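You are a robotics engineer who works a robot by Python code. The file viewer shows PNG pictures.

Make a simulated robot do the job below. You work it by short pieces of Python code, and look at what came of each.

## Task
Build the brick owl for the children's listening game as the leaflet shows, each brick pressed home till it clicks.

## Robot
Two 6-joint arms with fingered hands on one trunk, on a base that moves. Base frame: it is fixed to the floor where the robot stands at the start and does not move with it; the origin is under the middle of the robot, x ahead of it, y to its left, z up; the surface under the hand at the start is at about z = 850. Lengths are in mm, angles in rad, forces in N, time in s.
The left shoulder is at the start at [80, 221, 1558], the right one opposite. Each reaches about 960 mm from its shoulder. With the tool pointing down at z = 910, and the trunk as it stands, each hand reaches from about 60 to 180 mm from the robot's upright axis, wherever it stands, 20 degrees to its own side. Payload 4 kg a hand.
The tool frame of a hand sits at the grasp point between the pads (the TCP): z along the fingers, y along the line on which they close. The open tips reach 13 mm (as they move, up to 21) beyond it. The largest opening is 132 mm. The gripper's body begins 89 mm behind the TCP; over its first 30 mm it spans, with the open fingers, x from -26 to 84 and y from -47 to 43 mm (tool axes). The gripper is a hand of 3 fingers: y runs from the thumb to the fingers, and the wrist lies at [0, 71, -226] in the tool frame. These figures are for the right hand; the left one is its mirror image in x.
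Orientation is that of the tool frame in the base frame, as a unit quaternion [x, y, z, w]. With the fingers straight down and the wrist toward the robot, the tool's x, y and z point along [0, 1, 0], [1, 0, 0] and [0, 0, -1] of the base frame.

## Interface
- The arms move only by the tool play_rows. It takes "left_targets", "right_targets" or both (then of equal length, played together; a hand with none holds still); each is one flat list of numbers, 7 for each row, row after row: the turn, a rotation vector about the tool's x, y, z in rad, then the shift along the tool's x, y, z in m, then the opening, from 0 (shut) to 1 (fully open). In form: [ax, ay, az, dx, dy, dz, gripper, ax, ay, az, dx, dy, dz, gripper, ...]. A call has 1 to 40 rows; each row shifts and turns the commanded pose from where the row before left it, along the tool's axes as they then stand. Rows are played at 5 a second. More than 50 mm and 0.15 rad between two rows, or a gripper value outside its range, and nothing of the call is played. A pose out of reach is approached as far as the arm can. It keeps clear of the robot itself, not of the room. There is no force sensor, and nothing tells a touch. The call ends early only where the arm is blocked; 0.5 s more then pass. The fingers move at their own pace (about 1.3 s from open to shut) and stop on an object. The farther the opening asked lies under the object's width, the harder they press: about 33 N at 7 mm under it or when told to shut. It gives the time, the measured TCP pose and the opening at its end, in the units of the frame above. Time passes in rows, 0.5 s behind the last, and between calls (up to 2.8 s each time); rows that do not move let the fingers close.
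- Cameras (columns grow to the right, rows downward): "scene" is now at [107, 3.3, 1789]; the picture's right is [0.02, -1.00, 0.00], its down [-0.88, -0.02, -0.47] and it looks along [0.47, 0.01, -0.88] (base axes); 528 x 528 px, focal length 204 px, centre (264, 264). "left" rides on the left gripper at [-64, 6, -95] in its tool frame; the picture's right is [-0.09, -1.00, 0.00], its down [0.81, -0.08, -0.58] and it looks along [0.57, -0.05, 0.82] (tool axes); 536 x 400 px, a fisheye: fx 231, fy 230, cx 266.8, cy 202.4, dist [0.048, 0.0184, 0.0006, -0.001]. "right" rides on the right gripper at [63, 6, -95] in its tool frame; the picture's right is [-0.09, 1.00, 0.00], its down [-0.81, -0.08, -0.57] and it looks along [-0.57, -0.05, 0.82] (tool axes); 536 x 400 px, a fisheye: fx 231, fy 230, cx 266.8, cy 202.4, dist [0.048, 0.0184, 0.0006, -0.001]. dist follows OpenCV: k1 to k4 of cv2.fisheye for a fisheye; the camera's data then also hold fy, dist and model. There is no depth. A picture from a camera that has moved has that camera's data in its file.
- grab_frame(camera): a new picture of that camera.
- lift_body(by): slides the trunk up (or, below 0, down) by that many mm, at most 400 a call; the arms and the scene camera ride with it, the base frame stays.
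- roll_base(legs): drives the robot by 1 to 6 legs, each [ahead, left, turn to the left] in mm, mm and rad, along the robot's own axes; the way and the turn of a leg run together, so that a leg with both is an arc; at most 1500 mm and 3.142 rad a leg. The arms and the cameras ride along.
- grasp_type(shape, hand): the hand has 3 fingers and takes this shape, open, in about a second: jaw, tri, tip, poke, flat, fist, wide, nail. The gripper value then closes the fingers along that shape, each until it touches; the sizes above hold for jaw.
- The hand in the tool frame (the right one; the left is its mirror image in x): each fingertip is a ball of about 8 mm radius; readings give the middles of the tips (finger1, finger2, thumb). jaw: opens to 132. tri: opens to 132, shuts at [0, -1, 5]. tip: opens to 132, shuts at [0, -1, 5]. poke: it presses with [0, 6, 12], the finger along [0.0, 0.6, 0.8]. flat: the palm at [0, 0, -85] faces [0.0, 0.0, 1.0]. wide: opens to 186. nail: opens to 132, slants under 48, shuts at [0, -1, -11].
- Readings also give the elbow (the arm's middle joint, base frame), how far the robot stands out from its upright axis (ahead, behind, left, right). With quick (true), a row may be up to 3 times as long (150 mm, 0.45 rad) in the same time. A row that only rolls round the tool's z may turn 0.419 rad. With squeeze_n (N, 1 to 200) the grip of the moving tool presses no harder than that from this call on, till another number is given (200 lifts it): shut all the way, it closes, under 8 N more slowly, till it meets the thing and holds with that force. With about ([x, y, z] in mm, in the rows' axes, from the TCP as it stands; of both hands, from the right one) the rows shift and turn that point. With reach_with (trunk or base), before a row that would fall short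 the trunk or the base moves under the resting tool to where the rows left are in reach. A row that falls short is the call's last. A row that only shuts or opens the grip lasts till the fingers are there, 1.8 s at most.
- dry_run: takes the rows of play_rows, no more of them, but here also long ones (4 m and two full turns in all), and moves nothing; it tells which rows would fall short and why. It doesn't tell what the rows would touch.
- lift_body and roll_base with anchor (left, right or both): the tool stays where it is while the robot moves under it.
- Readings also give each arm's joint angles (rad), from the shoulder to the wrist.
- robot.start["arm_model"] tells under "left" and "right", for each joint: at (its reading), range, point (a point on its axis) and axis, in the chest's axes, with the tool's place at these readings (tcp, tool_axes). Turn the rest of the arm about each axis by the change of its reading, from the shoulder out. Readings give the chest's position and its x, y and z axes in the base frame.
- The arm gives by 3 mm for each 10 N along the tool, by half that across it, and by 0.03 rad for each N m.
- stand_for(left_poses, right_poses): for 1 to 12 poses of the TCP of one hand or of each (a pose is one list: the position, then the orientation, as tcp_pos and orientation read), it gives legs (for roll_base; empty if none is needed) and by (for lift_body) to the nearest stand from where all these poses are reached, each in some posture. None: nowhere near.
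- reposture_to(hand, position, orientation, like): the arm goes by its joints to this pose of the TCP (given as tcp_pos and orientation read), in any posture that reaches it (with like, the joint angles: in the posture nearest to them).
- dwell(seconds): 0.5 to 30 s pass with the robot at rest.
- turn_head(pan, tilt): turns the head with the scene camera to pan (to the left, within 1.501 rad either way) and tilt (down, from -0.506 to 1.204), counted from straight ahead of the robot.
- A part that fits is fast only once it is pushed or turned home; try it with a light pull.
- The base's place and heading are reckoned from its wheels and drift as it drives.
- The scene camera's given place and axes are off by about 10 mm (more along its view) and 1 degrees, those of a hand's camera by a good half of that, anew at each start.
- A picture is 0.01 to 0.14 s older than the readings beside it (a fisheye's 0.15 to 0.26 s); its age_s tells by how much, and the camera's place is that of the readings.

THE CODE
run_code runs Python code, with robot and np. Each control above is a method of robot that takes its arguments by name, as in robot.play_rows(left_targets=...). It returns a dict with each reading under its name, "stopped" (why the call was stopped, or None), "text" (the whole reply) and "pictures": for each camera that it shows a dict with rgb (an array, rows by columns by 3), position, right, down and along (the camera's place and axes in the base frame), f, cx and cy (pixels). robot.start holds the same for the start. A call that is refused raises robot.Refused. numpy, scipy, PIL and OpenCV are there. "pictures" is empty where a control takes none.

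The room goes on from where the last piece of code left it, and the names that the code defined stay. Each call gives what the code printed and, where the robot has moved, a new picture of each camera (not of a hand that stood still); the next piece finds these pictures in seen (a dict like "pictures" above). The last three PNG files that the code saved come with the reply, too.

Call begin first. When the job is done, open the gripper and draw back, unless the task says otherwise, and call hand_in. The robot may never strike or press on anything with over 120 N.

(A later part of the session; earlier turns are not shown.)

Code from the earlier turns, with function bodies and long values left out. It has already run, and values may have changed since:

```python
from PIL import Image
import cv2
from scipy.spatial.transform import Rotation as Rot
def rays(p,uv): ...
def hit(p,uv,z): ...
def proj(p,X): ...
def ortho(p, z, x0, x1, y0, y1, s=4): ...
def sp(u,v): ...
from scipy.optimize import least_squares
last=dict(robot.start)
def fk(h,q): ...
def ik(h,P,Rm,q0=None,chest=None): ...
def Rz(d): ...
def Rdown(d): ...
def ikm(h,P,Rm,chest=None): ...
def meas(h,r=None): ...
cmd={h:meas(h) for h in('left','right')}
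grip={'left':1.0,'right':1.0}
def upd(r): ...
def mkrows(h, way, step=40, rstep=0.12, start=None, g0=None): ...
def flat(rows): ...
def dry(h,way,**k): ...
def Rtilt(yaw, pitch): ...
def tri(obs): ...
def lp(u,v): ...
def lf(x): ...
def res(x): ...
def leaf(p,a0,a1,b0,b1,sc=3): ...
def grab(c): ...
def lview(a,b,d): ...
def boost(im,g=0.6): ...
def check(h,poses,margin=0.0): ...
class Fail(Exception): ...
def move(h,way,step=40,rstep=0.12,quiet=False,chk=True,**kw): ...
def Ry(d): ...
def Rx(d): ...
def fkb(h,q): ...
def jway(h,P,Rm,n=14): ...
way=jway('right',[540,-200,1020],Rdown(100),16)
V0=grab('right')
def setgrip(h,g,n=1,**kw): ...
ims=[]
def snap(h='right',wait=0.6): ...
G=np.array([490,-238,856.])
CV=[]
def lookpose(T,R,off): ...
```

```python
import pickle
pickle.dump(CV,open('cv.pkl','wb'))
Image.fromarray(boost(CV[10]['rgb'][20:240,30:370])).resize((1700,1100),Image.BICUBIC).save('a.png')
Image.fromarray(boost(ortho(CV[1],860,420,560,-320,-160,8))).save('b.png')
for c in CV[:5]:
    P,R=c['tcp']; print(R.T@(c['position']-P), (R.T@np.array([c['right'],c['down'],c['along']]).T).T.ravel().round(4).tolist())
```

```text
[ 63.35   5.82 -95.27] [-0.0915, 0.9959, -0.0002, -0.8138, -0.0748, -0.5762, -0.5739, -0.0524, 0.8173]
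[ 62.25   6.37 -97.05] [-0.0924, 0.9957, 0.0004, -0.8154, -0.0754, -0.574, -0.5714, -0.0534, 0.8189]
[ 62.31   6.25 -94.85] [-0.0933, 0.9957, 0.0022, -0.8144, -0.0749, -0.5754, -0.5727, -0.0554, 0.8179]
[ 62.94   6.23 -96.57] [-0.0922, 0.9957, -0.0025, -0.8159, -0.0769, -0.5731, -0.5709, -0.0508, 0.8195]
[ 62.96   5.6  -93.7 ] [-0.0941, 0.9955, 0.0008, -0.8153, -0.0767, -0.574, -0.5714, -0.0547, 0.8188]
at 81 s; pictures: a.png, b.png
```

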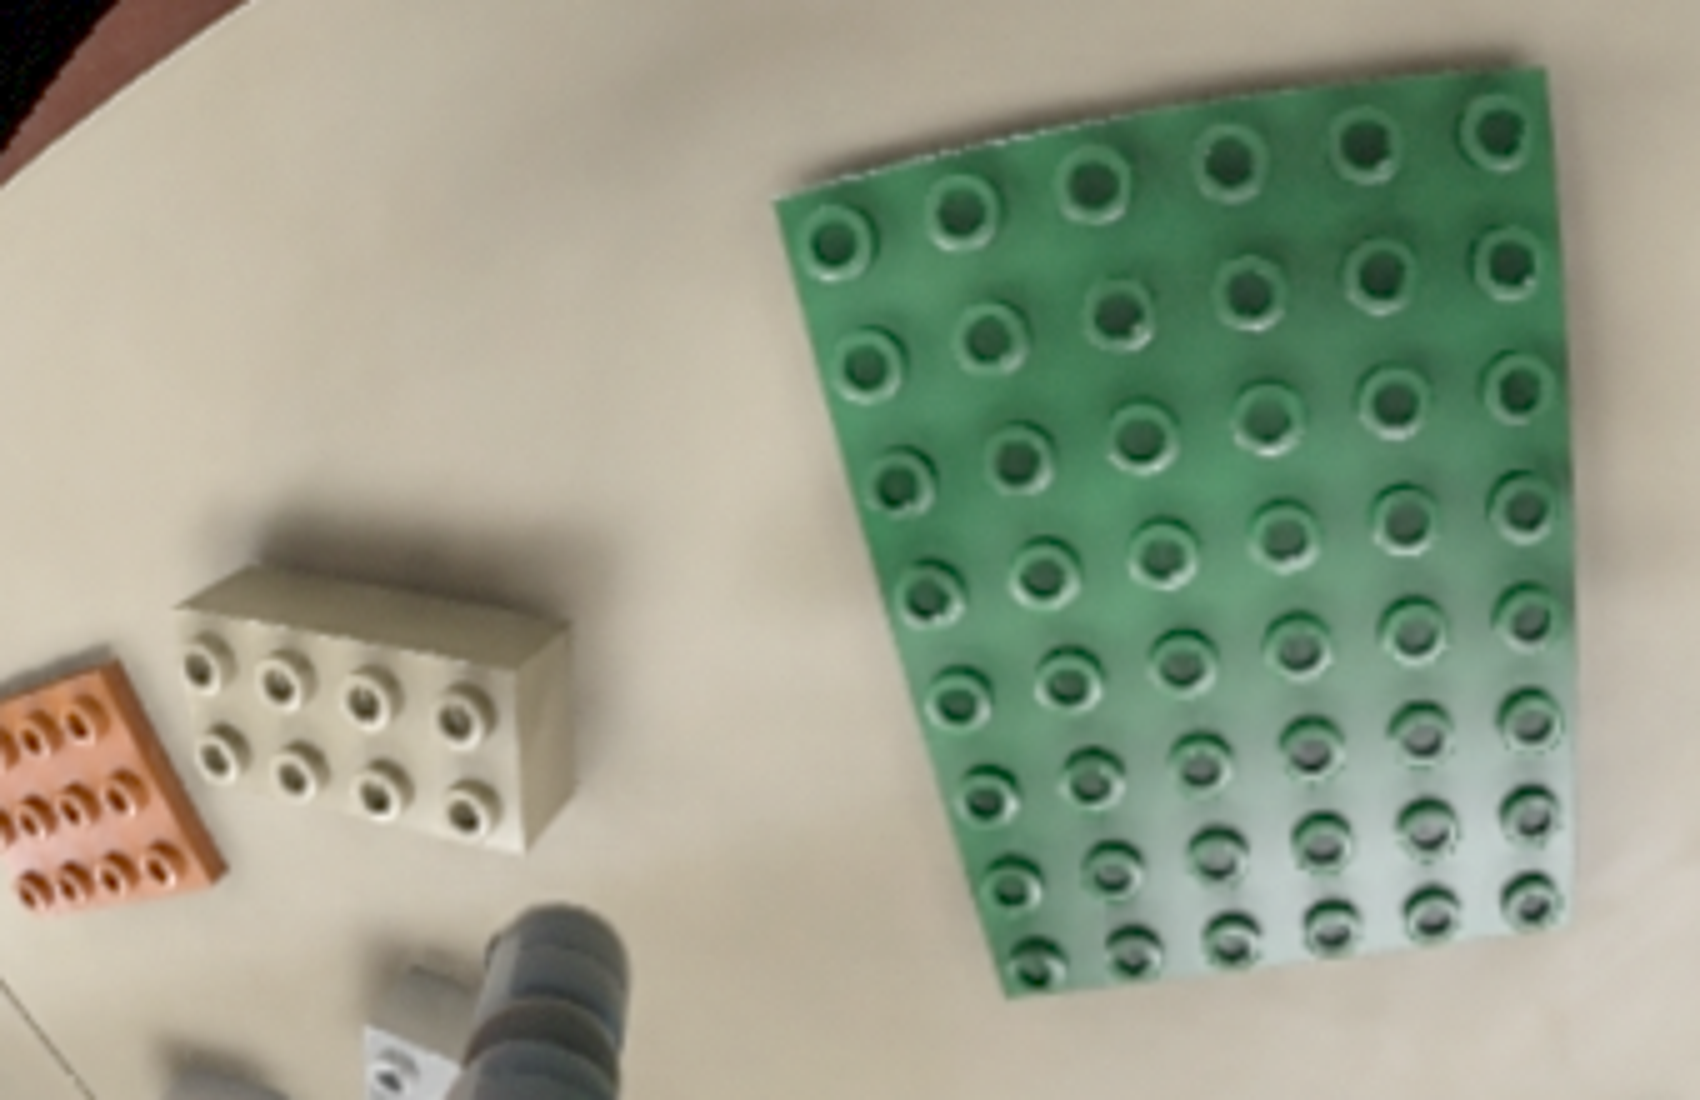

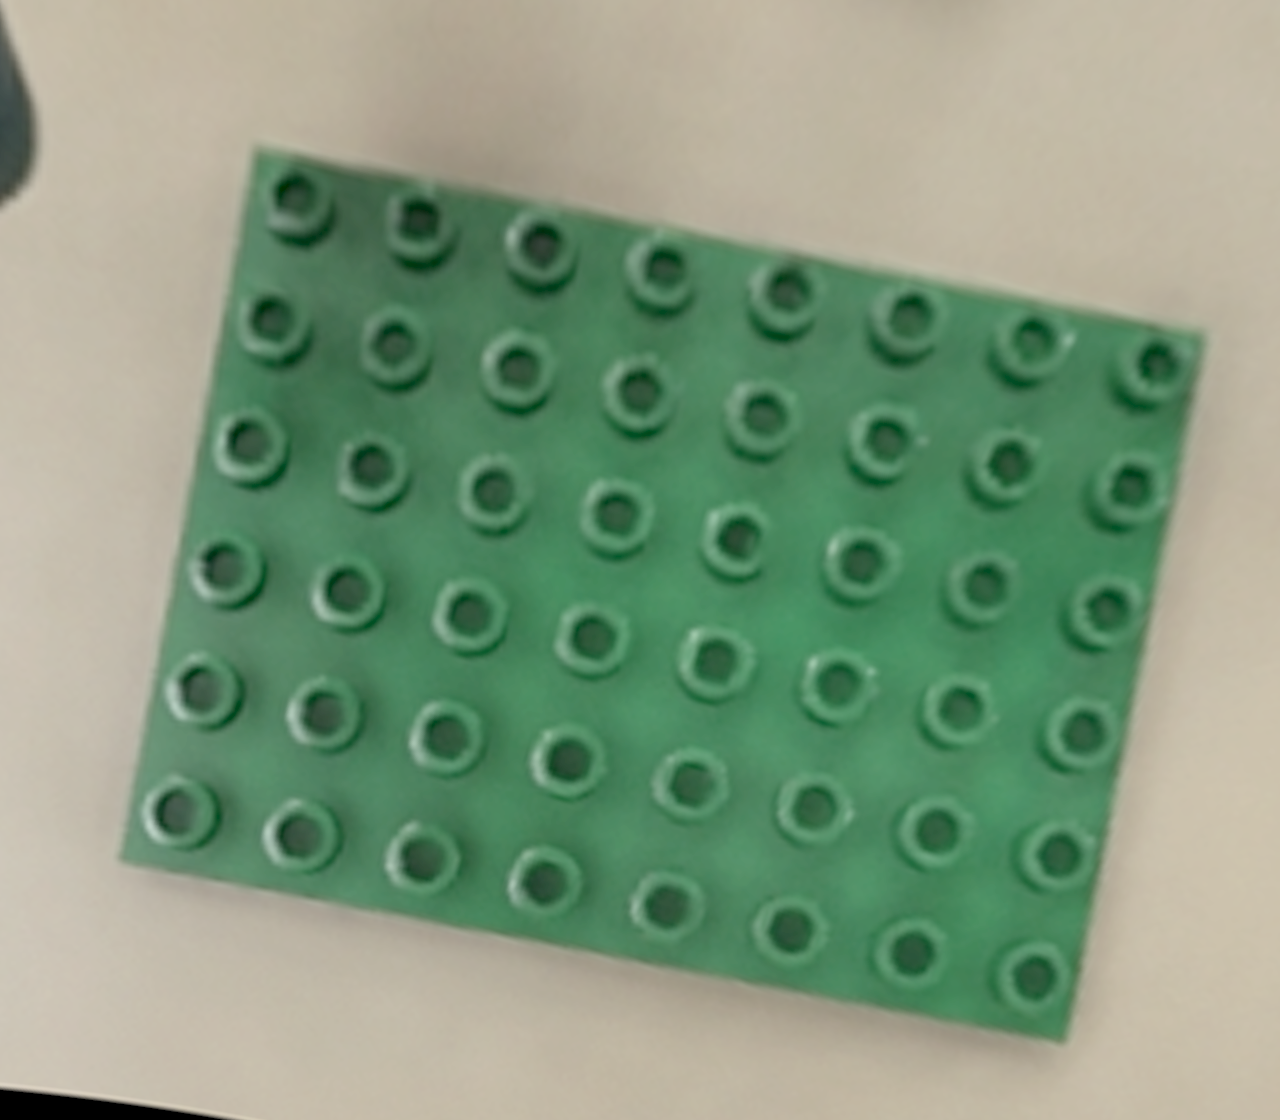

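```python
src=r'''
from scipy.ndimage import map_coordinates, gaussian_filter
DIM=dict(pitch=16.0,gap=0.1,H=19.2,h=6.4,sh=3.6,ro=4.7,ri=2.6,lip=3.6)
def T4(P,R):
    T=np.eye(4); T[:3,:3]=R; T[:3,3]=P; return T
def tf(T,X): return np.asarray(X)@T[:3,:3].T+T[:3,3]
def camT(p): 
    R=np.array([p['right'],p['down'],p['along']]).T
    return T4(p['position'],Rot.from_matrix(R).as_matrix())
def withcam(p,T):
    q=dict(p); q['position']=T[:3,3].copy(); q['right'],q['down'],q['along']=T[:3,:3].T.copy(); return q
def dT(x): return T4(x[:3],Rot.from_rotvec(np.array(x[3:6])/100).as_matrix())
class Part:
    # local: origin bottom middle; slope falls toward +x
    def __init__(s,nx,ny,kind='brick',D=None):
        D=D or DIM; s.D=D; s.nx,s.ny,s.kind=nx,ny,kind
        a=nx*D['pitch']/2-D['gap']; b=ny*D['pitch']/2-D['gap']; H=D['h'] if kind=='plate' else D['H']; s.H=H; s.a=a; s.b=b
        if kind=='slope': prof=[(-a,0),(a,0),(a,D['lip']),(-nx*D['pitch']/2+D['pitch'],H),(-a,H)]
        else: prof=[(-a,0),(a,0),(a,H),(-a,H)]
        s.prof=prof; n=len(prof)
        s.planes=[(np.array([0,1.,0]),b),(np.array([0,-1.,0]),b)]
        s.segs=[]
        for i in range(n):
            p,q=np.array(prof[i]),np.array(prof[(i+1)%n]); d=q-p; nn=np.array([d[1],0,-d[0]]); nn/=np.linalg.norm(nn)
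            s.planes.append((nn,nn@[p[0],0,p[1]]))
            for y in(-b,b): s.segs.append((np.array([p[0],y,p[1]]),np.array([q[0],y,q[1]])))
            s.segs.append((np.array([p[0],-b,p[1]]),np.array([p[0],b,p[1]])))
        s.studs=np.array([[(i-(nx-1)/2)*D['pitch'],(j-(ny-1)/2)*D['pitch'],H] for i in range(1 if kind=='slope' else nx) for j in range(ny)])
        X=[];Tn=[];K=[]
        for p,q in s.segs:
            L=np.linalg.norm(q-p); m=max(1,int(L/1.5))
            for t in (np.arange(m)+.5)/m:
                if min(t,1-t)*L<1.0 and L>5: continue
                X.append(p+(q-p)*t); Tn.append((q-p)/L); K.append(0)
        for c in s.studs:
            for r,m,k in((D['ri'],10,1),(D['ro'],12,2)):
                for t in (np.arange(m)+.5)*2*np.pi/m:
                    X.append(c+[r*np.cos(t),r*np.sin(t),D['sh']]); Tn.append([-np.sin(t),np.cos(t),0]); K.append(k)
        s.X=np.array(X); s.Tn=np.array(Tn); s.K=np.array(K)
    def blocks(s,X,C,eps=0.05):
        # X points, C camera, local frame
        d=C-X; t0=np.zeros(len(X)); t1=np.ones(len(X))
        for n,o in s.planes:
            den=d@n; num=(o-eps)-X@n
            with np.errstate(divide='ignore',invalid='ignore'): t=num/den
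            t1=np.where(den>1e-9,np.minimum(t1,t),t1); t0=np.where(den<-1e-9,np.maximum(t0,t),t0)
            t1=np.where((abs(den)<=1e-9)&(num<0),-1,t1)
        hid=t1>t0
        for f in (0.25,0.6,0.97):
            z=s.H+f*s.D['sh']; t=(z-X[:,2])/d[:,2]; Q=X[:,:2]+d[:,:2]*t[:,None]
            dd=np.linalg.norm(Q[:,None]-s.studs[None,:,:2],axis=2).min(1)
            hid|=(t>0)&(dd<s.D['ro']+0.6)
        return hid
def prep(p):
    if 'pre' not in p:
        im=(p['rgb']/255.)**0.7*255
        p['pre']=np.stack([gaussian_filter(im[...,k],0.5) for k in range(3)])
        p['ok']=cv2.erode((cv2.blur(p['rgb'].max(2),(3,3))>8).astype(np.uint8),np.ones((5,5)))>0
        yy,xx=np.mgrid[:400,:536]; p['ok']=(np.hypot(xx-266.8,yy-202.4)<275)&(yy>2)&(yy<397)&(xx>2)&(xx<533)
        if 'fmask' in p: p['ok']&=~p['fmask']
    return p
def visible(p,part,T,occ=()):
    W=tf(T,part.X); vis=np.ones(len(W),bool)
    for pt,To in [(part,T)]+list(occ):
        Ti=np.linalg.inv(To); vis&=~pt.blocks(tf(Ti,W),tf(Ti,p['position']))
    uv=proj(p,W); ui=np.round(uv).astype(int)
    ins=(ui[:,0]>=0)&(ui[:,0]<536)&(ui[:,1]>=0)&(ui[:,1]<400)
    vis&=ins; vis[vis]&=prep(p)['ok'][ui[vis,1],ui[vis,0]]
    return vis
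def match(p,part,T,rad,occ=(),kinds=(0,1,2),thr=2.5):
    prep(p); vis=visible(p,part,T,occ)&np.isin(part.K,kinds)
    idx=np.where(vis)[0]; W=tf(T,part.X[idx]); uv=proj(p,W); t=proj(p,W+0.2*part.Tn[idx]@T[:3,:3].T)-uv
    tl=np.linalg.norm(t,axis=1); t/=np.maximum(tl,1e-9)[:,None]; n=np.c_[t[:,1],-t[:,0]]
    K=part.K[idx]
    # outward normal for rings
    out=proj(p,W+0.2*np.c_[part.Tn[idx,1],-part.Tn[idx,0],np.zeros(len(idx))]@T[:3,:3].T)-uv
    n*=np.where((K>0)&((n*out).sum(1)<0),-1,1)[:,None]
    ss=np.arange(-rad-0.5,rad+0.51,0.25); prof=0
    for o in(-0.7,0,0.7):
        Q=uv[:,None]+n[:,None]*ss[None,:,None]+t[:,None]*o
        prof=prof+np.stack([map_coordinates(p['pre'][k],[Q[...,1],Q[...,0]],order=1,mode='nearest') for k in range(3)],-1)/3
    g=prof[:,4:]-prof[:,:-4]; s=ss[2:-2]; gm=np.linalg.norm(g,axis=2)/1.73
    gl=g.mean(2); gm=np.where((K==1)[:,None],np.maximum(gl,0),gm)
    pk=np.zeros_like(gm,bool); pk[:,1:-1]=(gm[:,1:-1]>=gm[:,2:])&(gm[:,1:-1]>gm[:,:-2])
    sc=gm*pk*np.exp(-0.5*(s/(0.8*rad))**2); j=np.clip(sc.argmax(1),1,len(s)-2); I=np.arange(len(j))
    a,b,c=gm[I,j-1],gm[I,j],gm[I,j+1]; off=s[j]+0.25*np.clip(0.5*(a-c)/np.minimum(a-2*b+c,-1e-6),-1,1)
    good=(sc[I,j]>0)&(b>thr)&(tl>0.08)
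    w=np.minimum(b/10,1)**0.5*np.where(K==2,0.5,1.0)
    return dict(idx=idx[good],uv=(uv+n*off[:,None])[good],n=n[good],w=w[good],nvis=len(idx),K=K[good])
def fit(views,part,T,dof=(0,1,5),rads=(6,4,3,2,1.5,1.5),occ=(),prior=None,kinds=(0,1,2),verbose=False):
    # views: pictures; T: start pose; dof in the part's axes; prior: sigmas (mm, 0.01 rad) about the start
    dof=list(dof); T0=T.copy(); x=np.zeros(len(dof))
    def mk(x):
        z=np.zeros(6); z[dof]=x; return T0@dT(z)
    for rad in rads:
        M=[match(p,part,mk(x),rad,occ,kinds if rad<=3 else tuple(k for k in kinds if k!=2)) for p in views]
        def f(x):
            T=mk(x); r=[((proj(p,tf(T,part.X[m['idx']]))-m['uv'])*m['n']).sum(1)*m['w'] for p,m in zip(views,M)]
            if prior is not None: r.append(x/np.array(prior)[dof]*0.5)
            return np.concatenate(r)
        s=least_squares(f,x,loss='cauchy',f_scale=max(0.35,rad/5),max_nfev=25); x=s.x
    r=f(x); nv=sum(m['nvis'] for m in M)
    info=dict(med=round(float(np.median(abs(r))),3),inl=round(float((abs(r)<0.6).sum()/max(nv,1)),2),n=nv,x=x)
    try: info['sd']=np.sqrt(np.diag(np.linalg.inv(s.jac.T@s.jac)))*0.6
    except Exception: pass
    return mk(x),info
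def overlay(p,items,sc=5,pad=25,box=None,gam=0.6,side=False):
    pts=[]
    for i,(part,T) in enumerate(items):
        v=visible(p,part,T,items[:i]+items[i+1:]); pts.append(proj(p,tf(T,part.X[v])))
    if box is None:
        A=np.vstack(pts); box=[max(0,int(A[:,0].min()-pad)),max(0,int(A[:,1].min()-pad)),min(536,int(A[:,0].max()+pad)),min(400,int(A[:,1].max()+pad))]
    im=cv2.resize(boost(p['rgb'],gam)[box[1]:box[3],box[0]:box[2]],None,fx=sc,fy=sc,interpolation=cv2.INTER_CUBIC); raw=im.copy()
    cols=[(255,0,255),(0,255,255),(255,255,0),(255,60,60),(80,80,255)]
    for i,A in enumerate(pts):
        for u,v in A: cv2.circle(im,(int(round(((u-box[0]+.5)*sc-.5)*8)),int(round(((v-box[1]+.5)*sc-.5)*8))),10,cols[i%5],-1,cv2.LINE_AA,3)
    return np.hstack([raw,im]) if side else im
def pose(x,y,z,yaw): return T4([x,y,z],Rz(yaw))
def show(T):
    e=Rot.from_matrix(T[:3,:3]).as_euler('ZYX',degrees=True); return 'xyz %s yaw %.2f pitch %.2f roll %.2f'%(T[:3,3],e[0],e[1],e[2])
def tile(ims,n=3):
    h=max(i.shape[0] for i in ims); w=max(i.shape[1] for i in ims)
    ims=[np.pad(i,((0,h-i.shape[0]),(0,w-i.shape[1]),(0,0))) for i in ims]
    while len(ims)%n: ims.append(np.zeros_like(ims[0]))
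    return np.vstack([np.hstack(ims[i:i+n]) for i in range(0,len(ims),n)])
def save(im,n='a.png'): Image.fromarray(im).save(n)
'''
open('vis.py','w').write(src); exec(src)
green=Part(6,8,'plate')   # local x: front->back (6 rows), y: 8 columns
Tg0=pose(485.5,-243,850,-10.7)
GT=[]
for c in CV:
    T,i=fit([c],green,Tg0,dof=(0,1,2,5),rads=(14,10,8,6,4),kinds=(0,))
    T,i=fit([c],green,T,dof=range(6),rads=(3,2,1.5,1.5))
    GT.append(T); print(show(T),i['med'],i['inl'],i['sd'])
save(tile([overlay(CV[k],[(green,GT[k])],sc=3) for k in (1,4,6,10)],2))
```

```text
xyz [ 489.13 -239.91  845.71] yaw -10.83 pitch 0.36 roll 0.03 0.18 0.9 [0.04 0.04 0.14 0.33 0.4  0.08]
xyz [ 487.62 -243.69  846.21] yaw -10.95 pitch -0.02 roll 0.15 0.211 0.86 [0.05 0.04 0.12 0.27 0.33 0.09]
xyz [ 483.99 -248.17  844.18] yaw -11.02 pitch 0.31 roll -0.21 0.216 0.85 [0.04 0.04 0.1  0.25 0.33 0.08]
xyz [ 485.83 -242.96  843.27] yaw -10.91 pitch -0.37 roll 0.17 0.22 0.89 [0.04 0.04 0.13 0.3  0.42 0.08]
xyz [ 488.51 -241.8   846.32] yaw -10.96 pitch 0.01 roll -0.01 0.191 0.83 [0.06 0.04 0.13 0.29 0.36 0.1 ]
xyz [ 487.95 -241.59  845.53] yaw -11.02 pitch 1.37 roll 0.80 0.286 0.54 [0.06 0.07 0.18 0.37 0.43 0.13]
xyz [ 487.15 -238.41  853.47] yaw -11.48 pitch 0.70 roll -1.28 0.304 0.6 [0.09 0.05 0.13 0.25 0.29 0.11]
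xyz [ 488.56 -234.    845.62] yaw -10.89 pitch 0.69 roll 0.41 0.188 0.83 [0.03 0.05 0.1  0.25 0.27 0.08]
xyz [ 488.79 -232.97  845.65] yaw -10.91 pitch 0.83 roll 0.12 0.15 0.89 [0.04 0.07 0.19 0.35 0.37 0.09]
xyz [ 485.6  -230.68  843.2 ] yaw -11.00 pitch 0.50 roll 0.64 0.207 0.89 [0.03 0.04 0.11 0.28 0.37 0.08]
xyz [ 481.68 -237.08  844.73] yaw -11.08 pitch -0.17 roll 0.33 0.218 0.44 [0.05 0.07 0.13 0.29 0.48 0.11]
xyz [ 483.55 -230.79  843.16] yaw -10.95 pitch -0.40 roll 0.02 0.23 0.56 [0.05 0.07 0.16 0.37 0.51 0.12]
xyz [ 486.73 -230.6   851.37] yaw -10.66 pitch 1.41 roll 1.12 0.346 0.55 [0.07 0.08 0.17 0.29 0.38 0.13]
at 81 s; pictures: a.png
```

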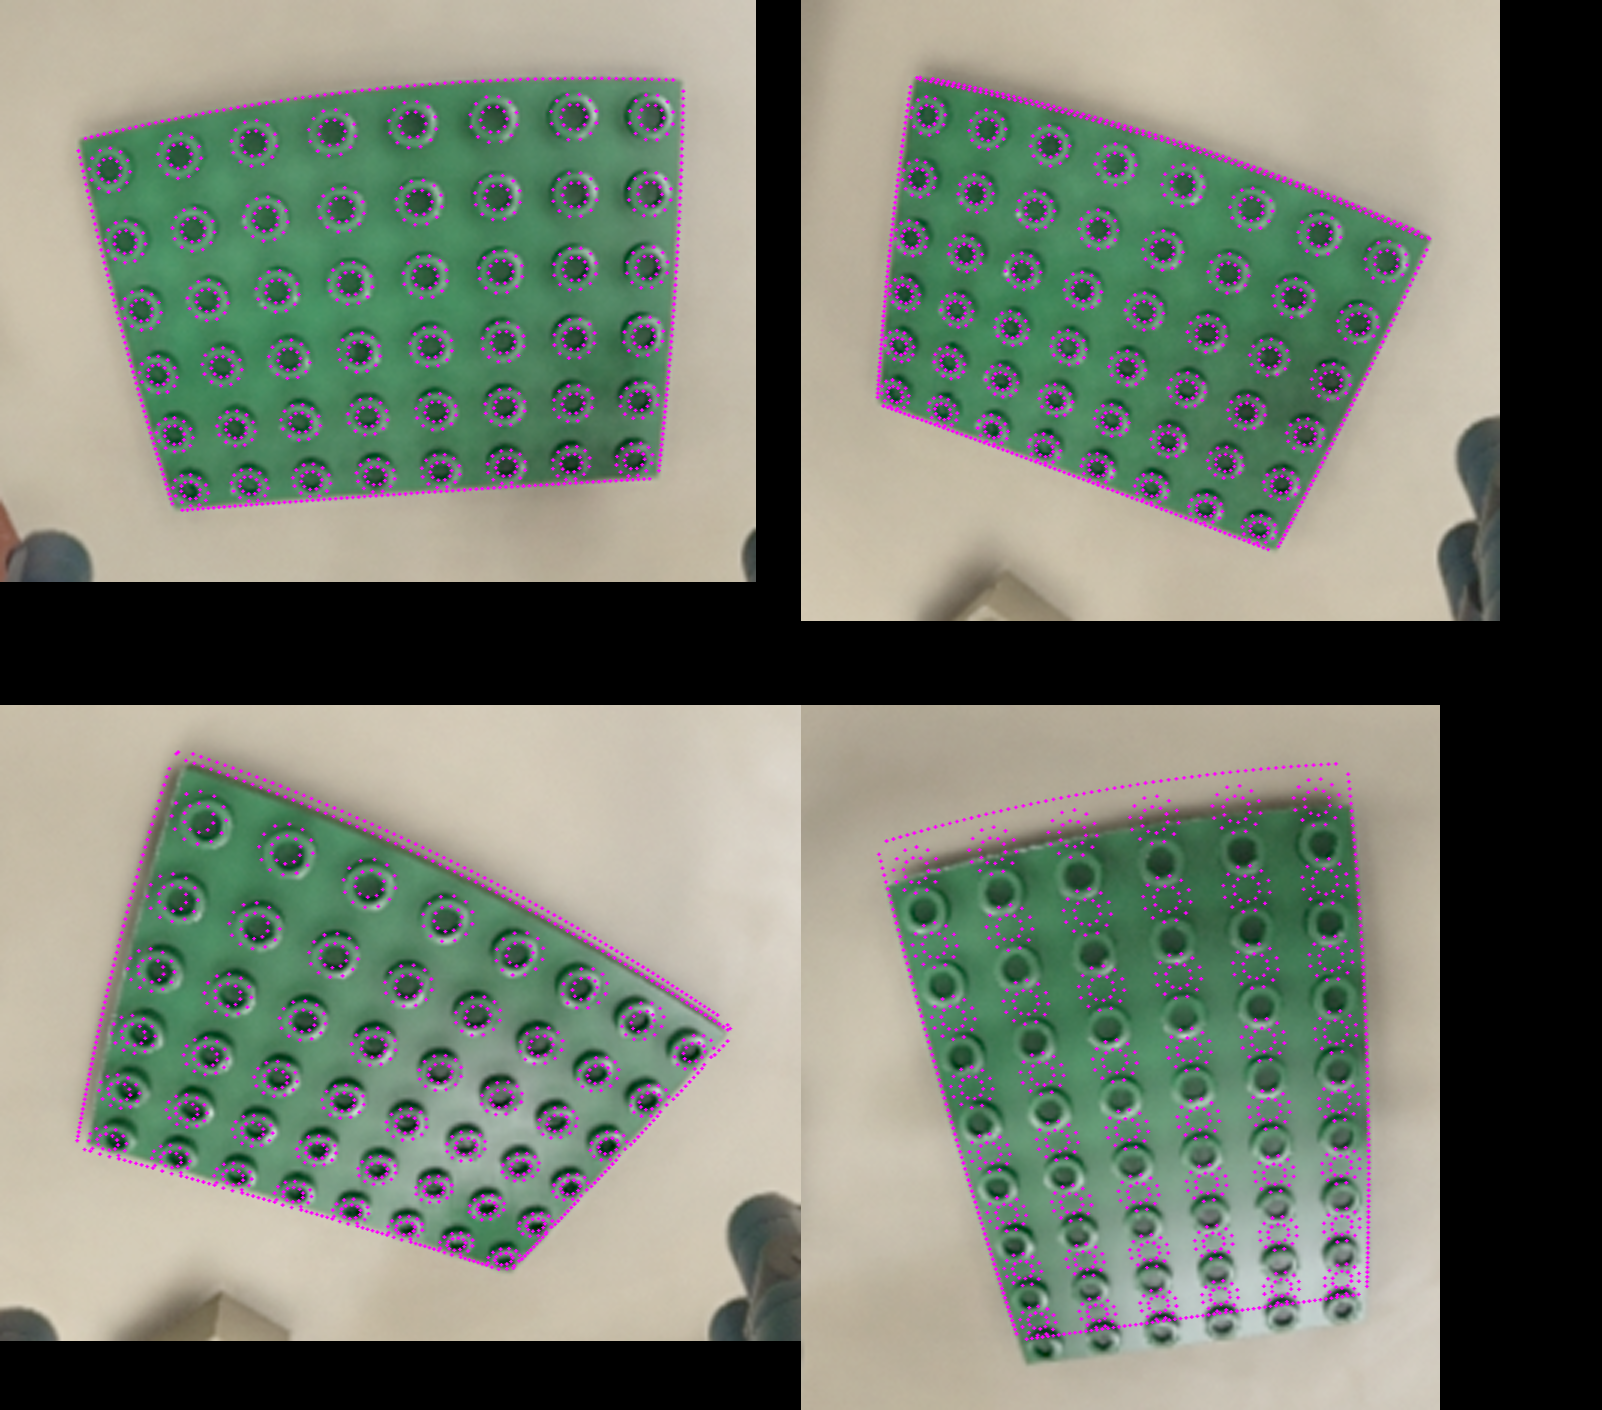

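```python
def handeye(ids,mode='cam',x0=None):
    Tc=[np.linalg.inv(camT(CV[k]))@GT[k] for k in ids]   # plate in camera
    nom=np.linalg.inv(T4(*CV[0]['tcp']))@camT(CV[0])
    B=[camT(CV[k]) if mode=='cam' else T4(*CV[k][mode])@nom for k in ids]
    def f(x):
        E=dT(x[:6]); Pl=Tg0@dT(np.r_[x[6:9],0,0,x[9]]); r=[]
        for b,t in zip(B,Tc):
            D=np.linalg.inv(Pl)@b@E@t
            r.append(np.r_[D[:3,3],Rot.from_matrix(D[:3,:3]).as_rotvec()*100*np.array([.7,.7,2])])
        return np.concatenate(r)
    s=least_squares(f,np.zeros(10),loss='soft_l1')
    return s.x,s.fun.reshape(-1,6),np.sqrt(np.diag(np.linalg.inv(s.jac.T@s.jac)))
x,r,sd=handeye([0,1,2,3,4,7,8,9]); print(x,sd); print(r)
E=dT(x[:6]); Tg=Tg0@dT(np.r_[x[6:9],0,0,x[9]])
for k,c in enumerate(CV):
    Ti=camT(c)@np.linalg.inv(E)@np.linalg.inv(camT(c))@Tg
    T,i=fit([c],green,Ti,dof=(0,1,2,5),rads=(4,3))
    T,i=fit([c],green,T,dof=range(6),rads=(3,2,1.5,1.5))
    GT[k]=T; print(show(T),i['med'],i['inl'])
for mode in('cam','tcp','cmd'):
    x,r,sd=handeye(range(13),mode); print(mode,x,sd,r.std(0))
    if mode=='cam': print(r)
```

```text
[  4.29  -6.58 -11.43  -0.06  -0.66   0.2   -9.41   3.83   1.22  -0.93] [1.75 1.98 2.6  0.55 1.61 2.65 0.8  0.86 2.97 3.03]
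[[ 0.08 -0.07  0.11 -0.23  0.32  0.3 ]
 [ 0.03  0.22  0.66 -0.12 -0.04 -0.11]
 [ 0.2  -0.34 -1.39 -0.53  0.49 -0.37]
 [-0.02  0.54  0.5  -0.19 -0.47  0.29]
 [-0.61 -0.86 -0.59 -0.25 -0.2  -0.12]
 [ 0.01 -0.51 -0.06  0.33  0.61  0.06]
 [ 0.32  0.31 -0.04 -0.04  0.78 -0.  ]
 [-0.08  0.61  0.32  0.66  0.24 -0.05]]
xyz [ 489.13 -239.91  845.71] yaw -10.83 pitch 0.36 roll 0.03 0.18 0.9
xyz [ 487.62 -243.69  846.21] yaw -10.95 pitch -0.02 roll 0.15 0.211 0.86
xyz [ 483.99 -248.17  844.18] yaw -11.02 pitch 0.31 roll -0.21 0.216 0.85
xyz [ 485.83 -242.96  843.27] yaw -10.91 pitch -0.37 roll 0.16 0.22 0.89
xyz [ 488.51 -241.8   846.32] yaw -10.96 pitch 0.01 roll -0.01 0.19 0.83
xyz [ 488.55 -238.49  845.27] yaw -11.00 pitch 0.38 roll 0.32 0.183 0.86
xyz [ 489.78 -237.25  849.89] yaw -10.95 pitch -0.13 roll 0.10 0.162 0.84
xyz [ 488.56 -234.    845.62] yaw -10.89 pitch 0.69 roll 0.41 0.188 0.83
xyz [ 488.79 -232.97  845.65] yaw -10.91 pitch 0.83 roll 0.12 0.15 0.89
xyz [ 485.6  -230.68  843.2 ] yaw -11.00 pitch 0.50 roll 0.64 0.207 0.89
xyz [ 483.43 -228.36  845.57] yaw -10.97 pitch 0.65 roll 0.77 0.212 0.84
xyz [ 484.26 -227.18  844.32] yaw -10.76 pitch 0.39 roll 0.84 0.2 0.82
xyz [ 487.42 -228.62  850.39] yaw -10.82 pitch 0.43 roll 0.01 0.191 0.82
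cam [  4.05  -6.56 -11.27   0.09  -0.4   -0.3   -9.57   3.66   1.11  -0.38] [1.33 1.25 1.49 0.42 1.06 1.49 0.56 0.61 1.7  1.76] [0.3  0.49 0.73 0.44 0.33 0.27]
[[ 0.15 -0.12  0.05 -0.31  0.41  0.34]
 [ 0.11  0.29  0.59 -0.16  0.07 -0.08]
 [ 0.26 -0.23 -1.46 -0.52  0.61 -0.33]
 [-0.01  0.62  0.45 -0.13 -0.36  0.31]
 [-0.56 -0.82 -0.66 -0.36 -0.02 -0.2 ]
 [-0.17 -0.25  0.46  0.04  0.43 -0.2 ]
 [-0.49  0.02  0.28 -0.2  -0.24 -0.38]
 [ 0.13 -0.5  -0.14  0.22  0.64  0.09]
 [ 0.33  0.3  -0.16 -0.15  0.81  0.03]
 [ 0.05  0.56  0.28  0.58  0.33 -0.03]
 [-0.43 -0.94 -0.18  0.82  0.46 -0.18]
 [ 0.38  0.29 -1.47  0.91  0.15  0.57]
 [ 0.15  0.54  1.08 -0.17  0.24  0.11]]
tcp [  5.    -7.47  -9.72   0.23  -0.83   0.26 -10.19   4.12  -1.29  -0.9 ] [1.34 1.21 1.44 0.41 1.08 1.5  0.53 0.6  1.64 1.79] [0.48 0.26 0.68 0.38 0.36 0.19]
cmd [  3.52  -7.87 -10.63   0.     0.03  -0.47  -8.84   4.26  -1.46   0.17] [1.41 1.3  1.59 0.43 1.14 1.61 0.59 0.65 1.79 1.9 ] [0.54 0.57 0.51 0.5  0.42 0.37]
at 81 s; pictures: none, as the robot has not moved
```

```python
# mean nominal mount from readings
Ms=[np.linalg.inv(T4(*c['tcp']))@camT(c) for c in CV]
NOM=T4(np.mean([m[:3,3] for m in Ms],0),Rot.from_matrix([m[:3,:3] for m in Ms]).mean().as_matrix())
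print(NOM,np.std([m[:3,3] for m in Ms],0))
x,r,sd=handeye(range(13),'cam'); E=dT(x[:6]); Tg=Tg0@dT(np.r_[x[6:9],0,0,x[9]]); print(show(Tg))
MOUNT=NOM@E; print(MOUNT)
def drawtips(p,M,tips,rad=8,sc=3):
    q=withcam(p,M); im=cv2.resize(boost(p['rgb']),None,fx=sc,fy=sc,interpolation=cv2.INTER_CUBIC)
    for t in tips:
        d=t-M[:3,3]; L=np.linalg.norm(d); d/=L; a=np.cross(d,[0,0,1]); a/=np.linalg.norm(a); b=np.cross(d,a)
        th=np.linspace(0,2*np.pi,30)[:,None]
        for u,v in proj(q,t+rad*(np.cos(th)*a+np.sin(th)*b)): cv2.circle(im,(int((u+.5)*sc),int((v+.5)*sc)),1,(255,0,255),-1)
    return im
tips=np.mean([c['tips'] for c in CV],0); print(tips)
save(drawtips(CV[3],MOUNT,tips)[400:900,250:1450])
# dimension scans on views
for key,vals in dict(sh=(2.5,3.0,3.4,3.8,4.2,4.6),ri=(2.2,2.4,2.6,2.8,3.0),ro=(4.3,4.5,4.7,4.9),gap=(-0.1,0.1,0.3,0.5)).items():
    out=[]
    for v in vals:
        D=dict(DIM); D[key]=v; pt=Part(6,8,'plate',D)
        I=[fit([CV[k]],pt,GT[k],dof=range(6),rads=(2,1.5))[1] for k in (1,2,4,6,7,10,12)]
        out.append((v,round(np.mean([i['med'] for i in I]),3)))
    print(key,out)
```

```text
[[ -0.09  -0.81  -0.57  63.02]
 [  1.    -0.08  -0.05   5.77]
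 [ -0.    -0.58   0.82 -95.68]
 [  0.     0.     0.     1.  ]] [0.82 0.67 0.94]
xyz [ 476.78 -237.63  851.11] yaw -10.92 pitch 0.00 roll 0.00
[[  -0.09   -0.82   -0.57   74.45]
 [   1.     -0.07   -0.06   10.91]
 [   0.     -0.57    0.82 -101.13]
 [   0.      0.      0.      1.  ]]
[[ 11.6  74.1   5.6]
 [-11.   73.7   5.6]
 [  0.3 -76.2   4. ]]
sh [(2.5, np.float64(0.221)), (3.0, np.float64(0.212)), (3.4, np.float64(0.202)), (3.8, np.float64(0.189)), (4.2, np.float64(0.172)), (4.6, np.float64(0.159))]
ri [(2.2, np.float64(0.249)), (2.4, np.float64(0.227)), (2.6, np.float64(0.196)), (2.8, np.float64(0.179)), (3.0, np.float64(0.198))]
ro [(4.3, np.float64(0.252)), (4.5, np.float64(0.203)), (4.7, np.float64(0.196)), (4.9, np.float64(0.239))]
gap [(-0.1, np.float64(0.218)), (0.1, np.float64(0.196)), (0.3, np.float64(0.186)), (0.5, np.float64(0.179))]
at 81 s; pictures: a.png
```

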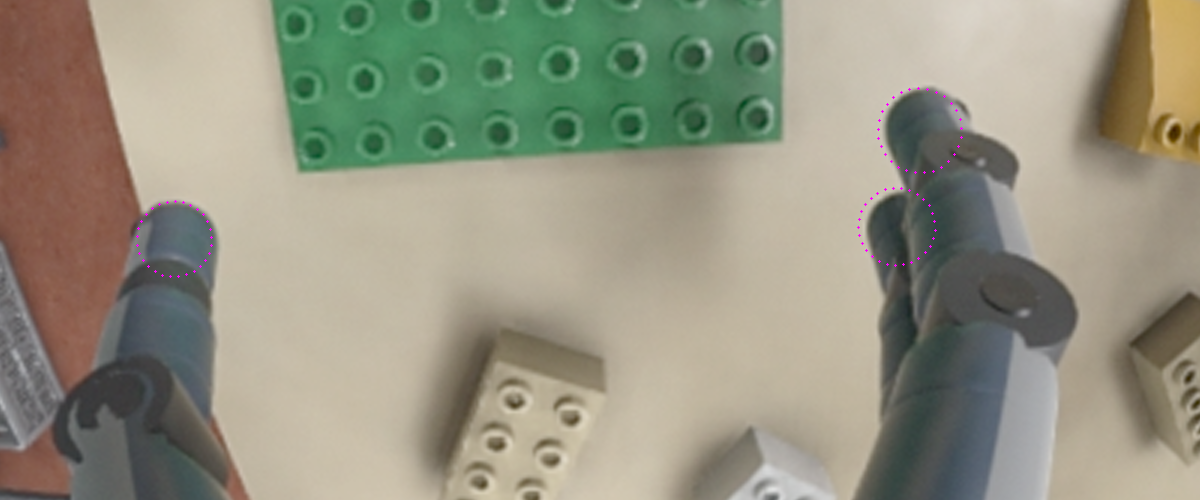

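```python
DIM.update(sh=4.5,ri=2.8,ro=4.6,gap=0.2)
for key,vals in dict(sh=(4.0,4.3,4.6,4.9,5.3),gap=(0.0,0.1,0.2,0.3,0.5),h=(4.8,5.6,6.4,8,9.6)).items():
    out=[]
    for v in vals:
        D=dict(DIM); D[key]=v; pt=Part(6,8,'plate',D)
        I=[fit([CV[k]],pt,GT[k]@dT([0,0,10-D['h']-D['sh'],0,0,0]),dof=range(6),rads=(2,1.5))[1] for k in (1,2,4,6,7,10,12)]
        out.append((v,float(round(np.mean([i['med'] for i in I]),3))))
    print(key,out)
green=Part(6,8,'plate')
for k,c in enumerate(CV):
    GT[k],i=fit([c],green,GT[k]@dT([0,0,-.9,0,0,0]),dof=range(6),rads=(2,1.5,1.5)); print(show(GT[k]),i['med'],i['inl'])
for mode in('tcp','cam'):
    x,r,sd=handeye(range(13),mode); print(mode,x,sd,r.std(0))
E=dT(x[:6]); Tg=Tg0@dT(np.r_[x[6:9],0,0,x[9]]); print(show(Tg)); MOUNT=NOM@E; print(MOUNT)
# cameras registered on the plate
RV=[withcam(c,Tg@np.linalg.inv(GT[k])@camT(c)) for k,c in enumerate(CV)]
tan=Part(4,2)
print(hit(RV[10],(108,161),Tg[2,3]+23),hit(RV[10],(35,172),Tg[2,3]+10))
```

```text
sh [(4.0, 0.146), (4.3, 0.139), (4.6, 0.136), (4.9, 0.14), (5.3, 0.151)]
gap [(0.0, 0.155), (0.1, 0.142), (0.2, 0.135), (0.3, 0.135), (0.5, 0.147)]
h [(4.8, 0.139), (5.6, 0.136), (6.4, 0.135), (8, 0.141), (9.6, 0.141)]
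xyz [ 489.09 -239.93  845.4 ] yaw -10.82 pitch -0.10 roll 0.09 0.107 0.96
xyz [ 487.54 -243.64  845.79] yaw -10.96 pitch -0.35 roll 0.13 0.126 0.96
xyz [ 483.94 -248.05  843.92] yaw -11.01 pitch -0.20 roll -0.22 0.112 0.98
xyz [ 485.84 -242.92  843.08] yaw -10.92 pitch -0.26 roll 0.12 0.13 0.97
xyz [ 488.46 -241.69  845.8 ] yaw -10.97 pitch -0.22 roll -0.01 0.134 0.9
xyz [ 488.53 -238.56  844.67] yaw -11.06 pitch -0.21 roll 0.27 0.14 0.91
xyz [ 489.96 -237.13  848.91] yaw -10.88 pitch -0.44 roll 0.46 0.15 0.88
xyz [ 488.5  -234.09  845.22] yaw -10.96 pitch 0.00 roll 0.34 0.121 0.91
xyz [ 488.83 -232.95  845.08] yaw -10.95 pitch 0.19 roll 0.35 0.142 0.89
xyz [ 485.6  -230.73  843.2 ] yaw -11.00 pitch 0.44 roll 0.62 0.113 0.97
xyz [ 483.43 -228.61  845.27] yaw -11.06 pitch 0.32 roll 0.35 0.147 0.91
xyz [ 484.23 -227.45  844.01] yaw -10.84 pitch 0.17 roll 0.46 0.163 0.86
xyz [ 487.41 -228.65  849.7 ] yaw -10.83 pitch 0.05 roll 0.18 0.159 0.86
tcp [  4.74  -6.7   -9.3    0.61  -0.79   0.5  -10.04   4.16  -1.78  -1.11] [1.31 1.16 1.41 0.38 1.07 1.5  0.53 0.59 1.62 1.78] [0.45 0.24 0.68 0.21 0.18 0.21]
cam [  3.81  -5.72 -10.9    0.48  -0.37  -0.04  -9.39   3.69   0.65  -0.61] [1.3  1.22 1.48 0.38 1.04 1.46 0.56 0.61 1.69 1.73] [0.26 0.51 0.71 0.19 0.18 0.24]
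xyz [ 476.95 -237.63  850.65] yaw -11.05 pitch 0.00 roll 0.00
[[  -0.09   -0.82   -0.57   73.57]
 [   1.     -0.08   -0.06   10.58]
 [   0.     -0.57    0.82 -101.3 ]
 [   0.      0.      0.      1.  ]]
[[ 592.32 -274.83  873.65]] [[ 699.25 -303.78  860.65]]
at 81 s; pictures: none, as the robot has not moved
```

```python
DIM.update(sh=4.55,gap=0.2)
green=Part(6,8,'plate')
xt,_,_=handeye(range(13),'tcp'); xc,_,_=handeye(range(13),'cam')
nom0=np.linalg.inv(T4(*CV[0]['tcp']))@camT(CV[0])
Mt=nom0@dT(xt[:6]); Mc=NOM@dT(xc[:6]); print(Mt,Mc)
def avgT(Ts,w=None):
    return T4(np.average([t[:3,3] for t in Ts],0,weights=w),Rot.from_matrix([t[:3,:3] for t in Ts]).mean(weights=w).as_matrix())
MOUNT=avgT([Mt,Mc])
def toolT(p):
    # tool pose: mean of the two readings
    return avgT([T4(*p['tcp']),camT(p)@np.linalg.inv(NOM)]) if 'raw' not in p else p['tool']
def cal(p):
    t=toolT(p); q=withcam(p,t@MOUNT); q['tool']=t; q['raw']=camT(p); return q
CC=[cal(c) for c in CV]
Ts=[camT(CC[k])@np.linalg.inv(camT(CV[k]))@GT[k] for k in range(13)]
for t in Ts: print(show(t))
Tg=avgT(Ts); e=Rot.from_matrix(Tg[:3,:3]).as_euler('ZYX',degrees=True); Tg=pose(*Tg[:3,3],e[0]); print(show(Tg)); ZT=Tg[2,3]
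RV=[withcam(c,Tg@np.linalg.inv(GT[k])@camT(c)) for k,c in enumerate(CV)]
v=dict(V0); v['tcp']=(np.array([495.9,-120.2,1020.3]),Rot.from_quat([-0.085,0.996,0.001,-0.001]).as_matrix()); V0c=cal(v)
im=boost(ortho(V0c,ZT,300,850,-400,200,2))
save(im)
```

```text
[[ -0.1   -0.82  -0.57  73.7 ]
 [  0.99  -0.08  -0.06  11.53]
 [  0.    -0.57   0.82 -99.01]
 [  0.     0.     0.     1.  ]] [[  -0.09   -0.82   -0.57   73.57]
 [   1.     -0.08   -0.06   10.58]
 [   0.     -0.57    0.82 -101.3 ]
 [   0.      0.      0.      1.  ]]
xyz [ 476.92 -237.45  849.94] yaw -11.12 pitch 0.15 roll -0.18
xyz [ 476.75 -237.31  849.46] yaw -11.22 pitch -0.11 roll -0.03
xyz [ 476.87 -237.5   848.63] yaw -11.25 pitch 0.11 roll -0.19
xyz [ 476.73 -237.13  849.81] yaw -11.12 pitch -0.04 roll -0.18
xyz [ 476.18 -237.83  849.67] yaw -11.24 pitch -0.10 roll -0.21
xyz [ 476.87 -237.47  849.33] yaw -11.20 pitch 0.04 roll 0.01
xyz [ 476.37 -236.91  848.99] yaw -11.11 pitch -0.24 roll 0.27
xyz [ 476.35 -237.56  849.98] yaw -11.22 pitch 0.05 roll 0.01
xyz [ 476.84 -237.37  849.5 ] yaw -11.21 pitch 0.21 roll -0.01
xyz [ 476.83 -236.94  849.84] yaw -11.15 pitch 0.30 roll 0.29
xyz [ 476.65 -237.91  849.31] yaw -11.27 pitch 0.20 roll -0.03
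xyz [ 476.43 -237.06  848.19] yaw -11.15 pitch 0.08 roll 0.08
xyz [ 476.87 -237.04  849.9 ] yaw -11.22 pitch 0.00 roll -0.11
xyz [ 476.67 -237.34  849.43] yaw -11.19 pitch 0.00 roll 0.00
at 81 s; pictures: a.png
```

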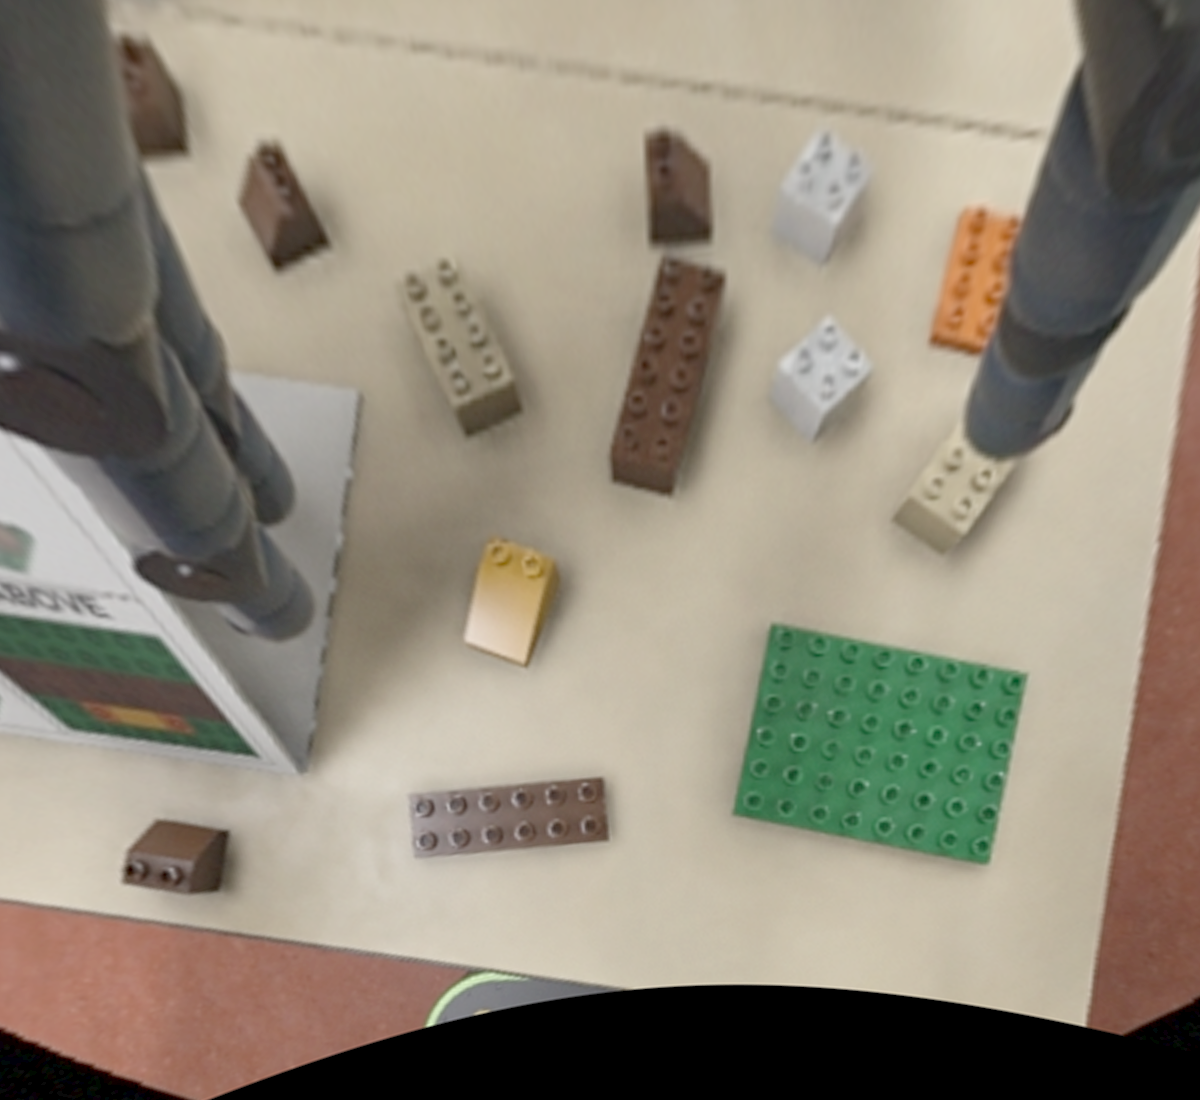

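```python
def fingermask(p,dil=3):
    im=cv2.GaussianBlur(p['rgb'],(0,0),1.0).astype(float); R,Gc,B=im[...,0],im[...,1],im[...,2]
    m=((B-R)>-3)&(Gc-B<12)&((im.max(2)<75)|(B-R>8))
    m=cv2.morphologyEx(m.astype(np.uint8),cv2.MORPH_OPEN,np.ones((3,3)))
    m=cv2.morphologyEx(m,cv2.MORPH_CLOSE,np.ones((7,7)))
    n,lab=cv2.connectedComponents(m); keep=set(np.unique(lab[340:380,90:430]))-{0}
    m=np.isin(lab,list(keep)).astype(np.uint8)
    return cv2.dilate(m,cv2.getStructuringElement(cv2.MORPH_ELLIPSE,(2*dil+1,2*dil+1)))>0
def setmask(p):
    p.pop('pre',None); p['fmask']=fingermask(p); return p
for p in RV+[V0c]: setmask(p)
P_={'orange':Part(4,3,'plate'),'tanA':Part(4,2),'tanB':Part(4,2),'bar':Part(6,2),'bplate':Part(6,2,'plate'),'beak':Part(3,2,'slope'),'w1':Part(2,2),'w2':Part(2,2),'s1':Part(2,2,'slope'),'s2':Part(2,2,'slope'),'s3':Part(2,2,'slope'),'s4':Part(2,2,'slope'),'green':green}
W_={'orange':pose(703.3,-295.6,ZT,-13),'tanA':pose(609,-277.8,ZT,-33.7),'tanB':pose(668,-34,ZT,24),'bar':pose(653,-130.3,ZT,-11),'bplate':pose(441.5,-55.5,ZT,95),'beak':pose(545.7,-54.8,ZT,163),'w1':pose(653.6,-207,ZT,42),'w2':pose(741.2,-207.2,ZT,56),'s1':pose(745,-139.5,ZT,-86),'s2':pose(736,55.7,ZT,116.5),'s3':pose(789,123,ZT,-86),'s4':pose(422.8,103.8,ZT,-9),'green':Tg}
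def others(n): return [(P_[k],W_[k]) for k in P_ if k!=n and k in W_ and np.linalg.norm(W_[k][:3,3]-W_[n][:3,3])<160]
for n in P_:
    if n=='green': continue
    vs=[V0c] if n in('s2','s3','s4') else [V0c]+[RV[k] for k in(0,1,2,3,6,7,10)]
    W_[n],i=fit(vs,P_[n],W_[n],rads=(3,2,1.5),occ=others(n)); print(n,show(W_[n]),i['med'],i['inl'],i['n'])
items=[(P_[k],W_[k]) for k in P_]
save(overlay(V0c,items,sc=4,box=[100,50,480,300]))
save(overlay(RV[2],items,sc=5,box=[250,0,536,330]),'b.png')
m=RV[10]['rgb'].copy(); m[RV[10]['fmask']]//=3; save(boost(m),'c.png')
```

```text
orange xyz [ 703.23 -293.36  849.43] yaw -13.56 pitch 0.00 roll 0.00 0.292 0.64 3004
tanA xyz [ 606.93 -275.92  849.43] yaw -35.01 pitch 0.00 roll 0.00 0.248 0.76 2633
tanB xyz [666.66 -32.13 849.43] yaw 25.11 pitch 0.00 roll 0.00 0.299 0.58 2345
bar xyz [ 651.78 -131.85  849.43] yaw -14.73 pitch 0.00 roll 0.00 0.291 0.67 2936
bplate xyz [440.78 -55.2  849.43] yaw 95.21 pitch 0.00 roll 0.00 0.279 0.82 2955
beak xyz [543.6  -55.97 849.43] yaw 158.78 pitch 0.00 roll 0.00 0.352 0.57 1458
w1 xyz [ 650.6  -206.1   849.43] yaw 42.79 pitch 0.00 roll 0.00 0.274 0.74 1557
w2 xyz [ 738.15 -206.1   849.43] yaw 56.80 pitch 0.00 roll 0.00 0.258 0.64 1496
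s1 xyz [ 744.4  -138.67  849.43] yaw -85.96 pitch 0.00 roll 0.00 0.316 0.33 997
s2 xyz [734.13  55.64 849.43] yaw 116.95 pitch 0.00 roll 0.00 0.19 0.44 195
s3 xyz [786.66 120.59 849.43] yaw -80.75 pitch 0.00 roll 0.00 0.236 0.26 182
s4 xyz [422.26 103.36 849.43] yaw -8.91 pitch 0.00 roll 0.00 0.178 0.93 188
at 81 s; pictures: a.png, b.png, c.png
```

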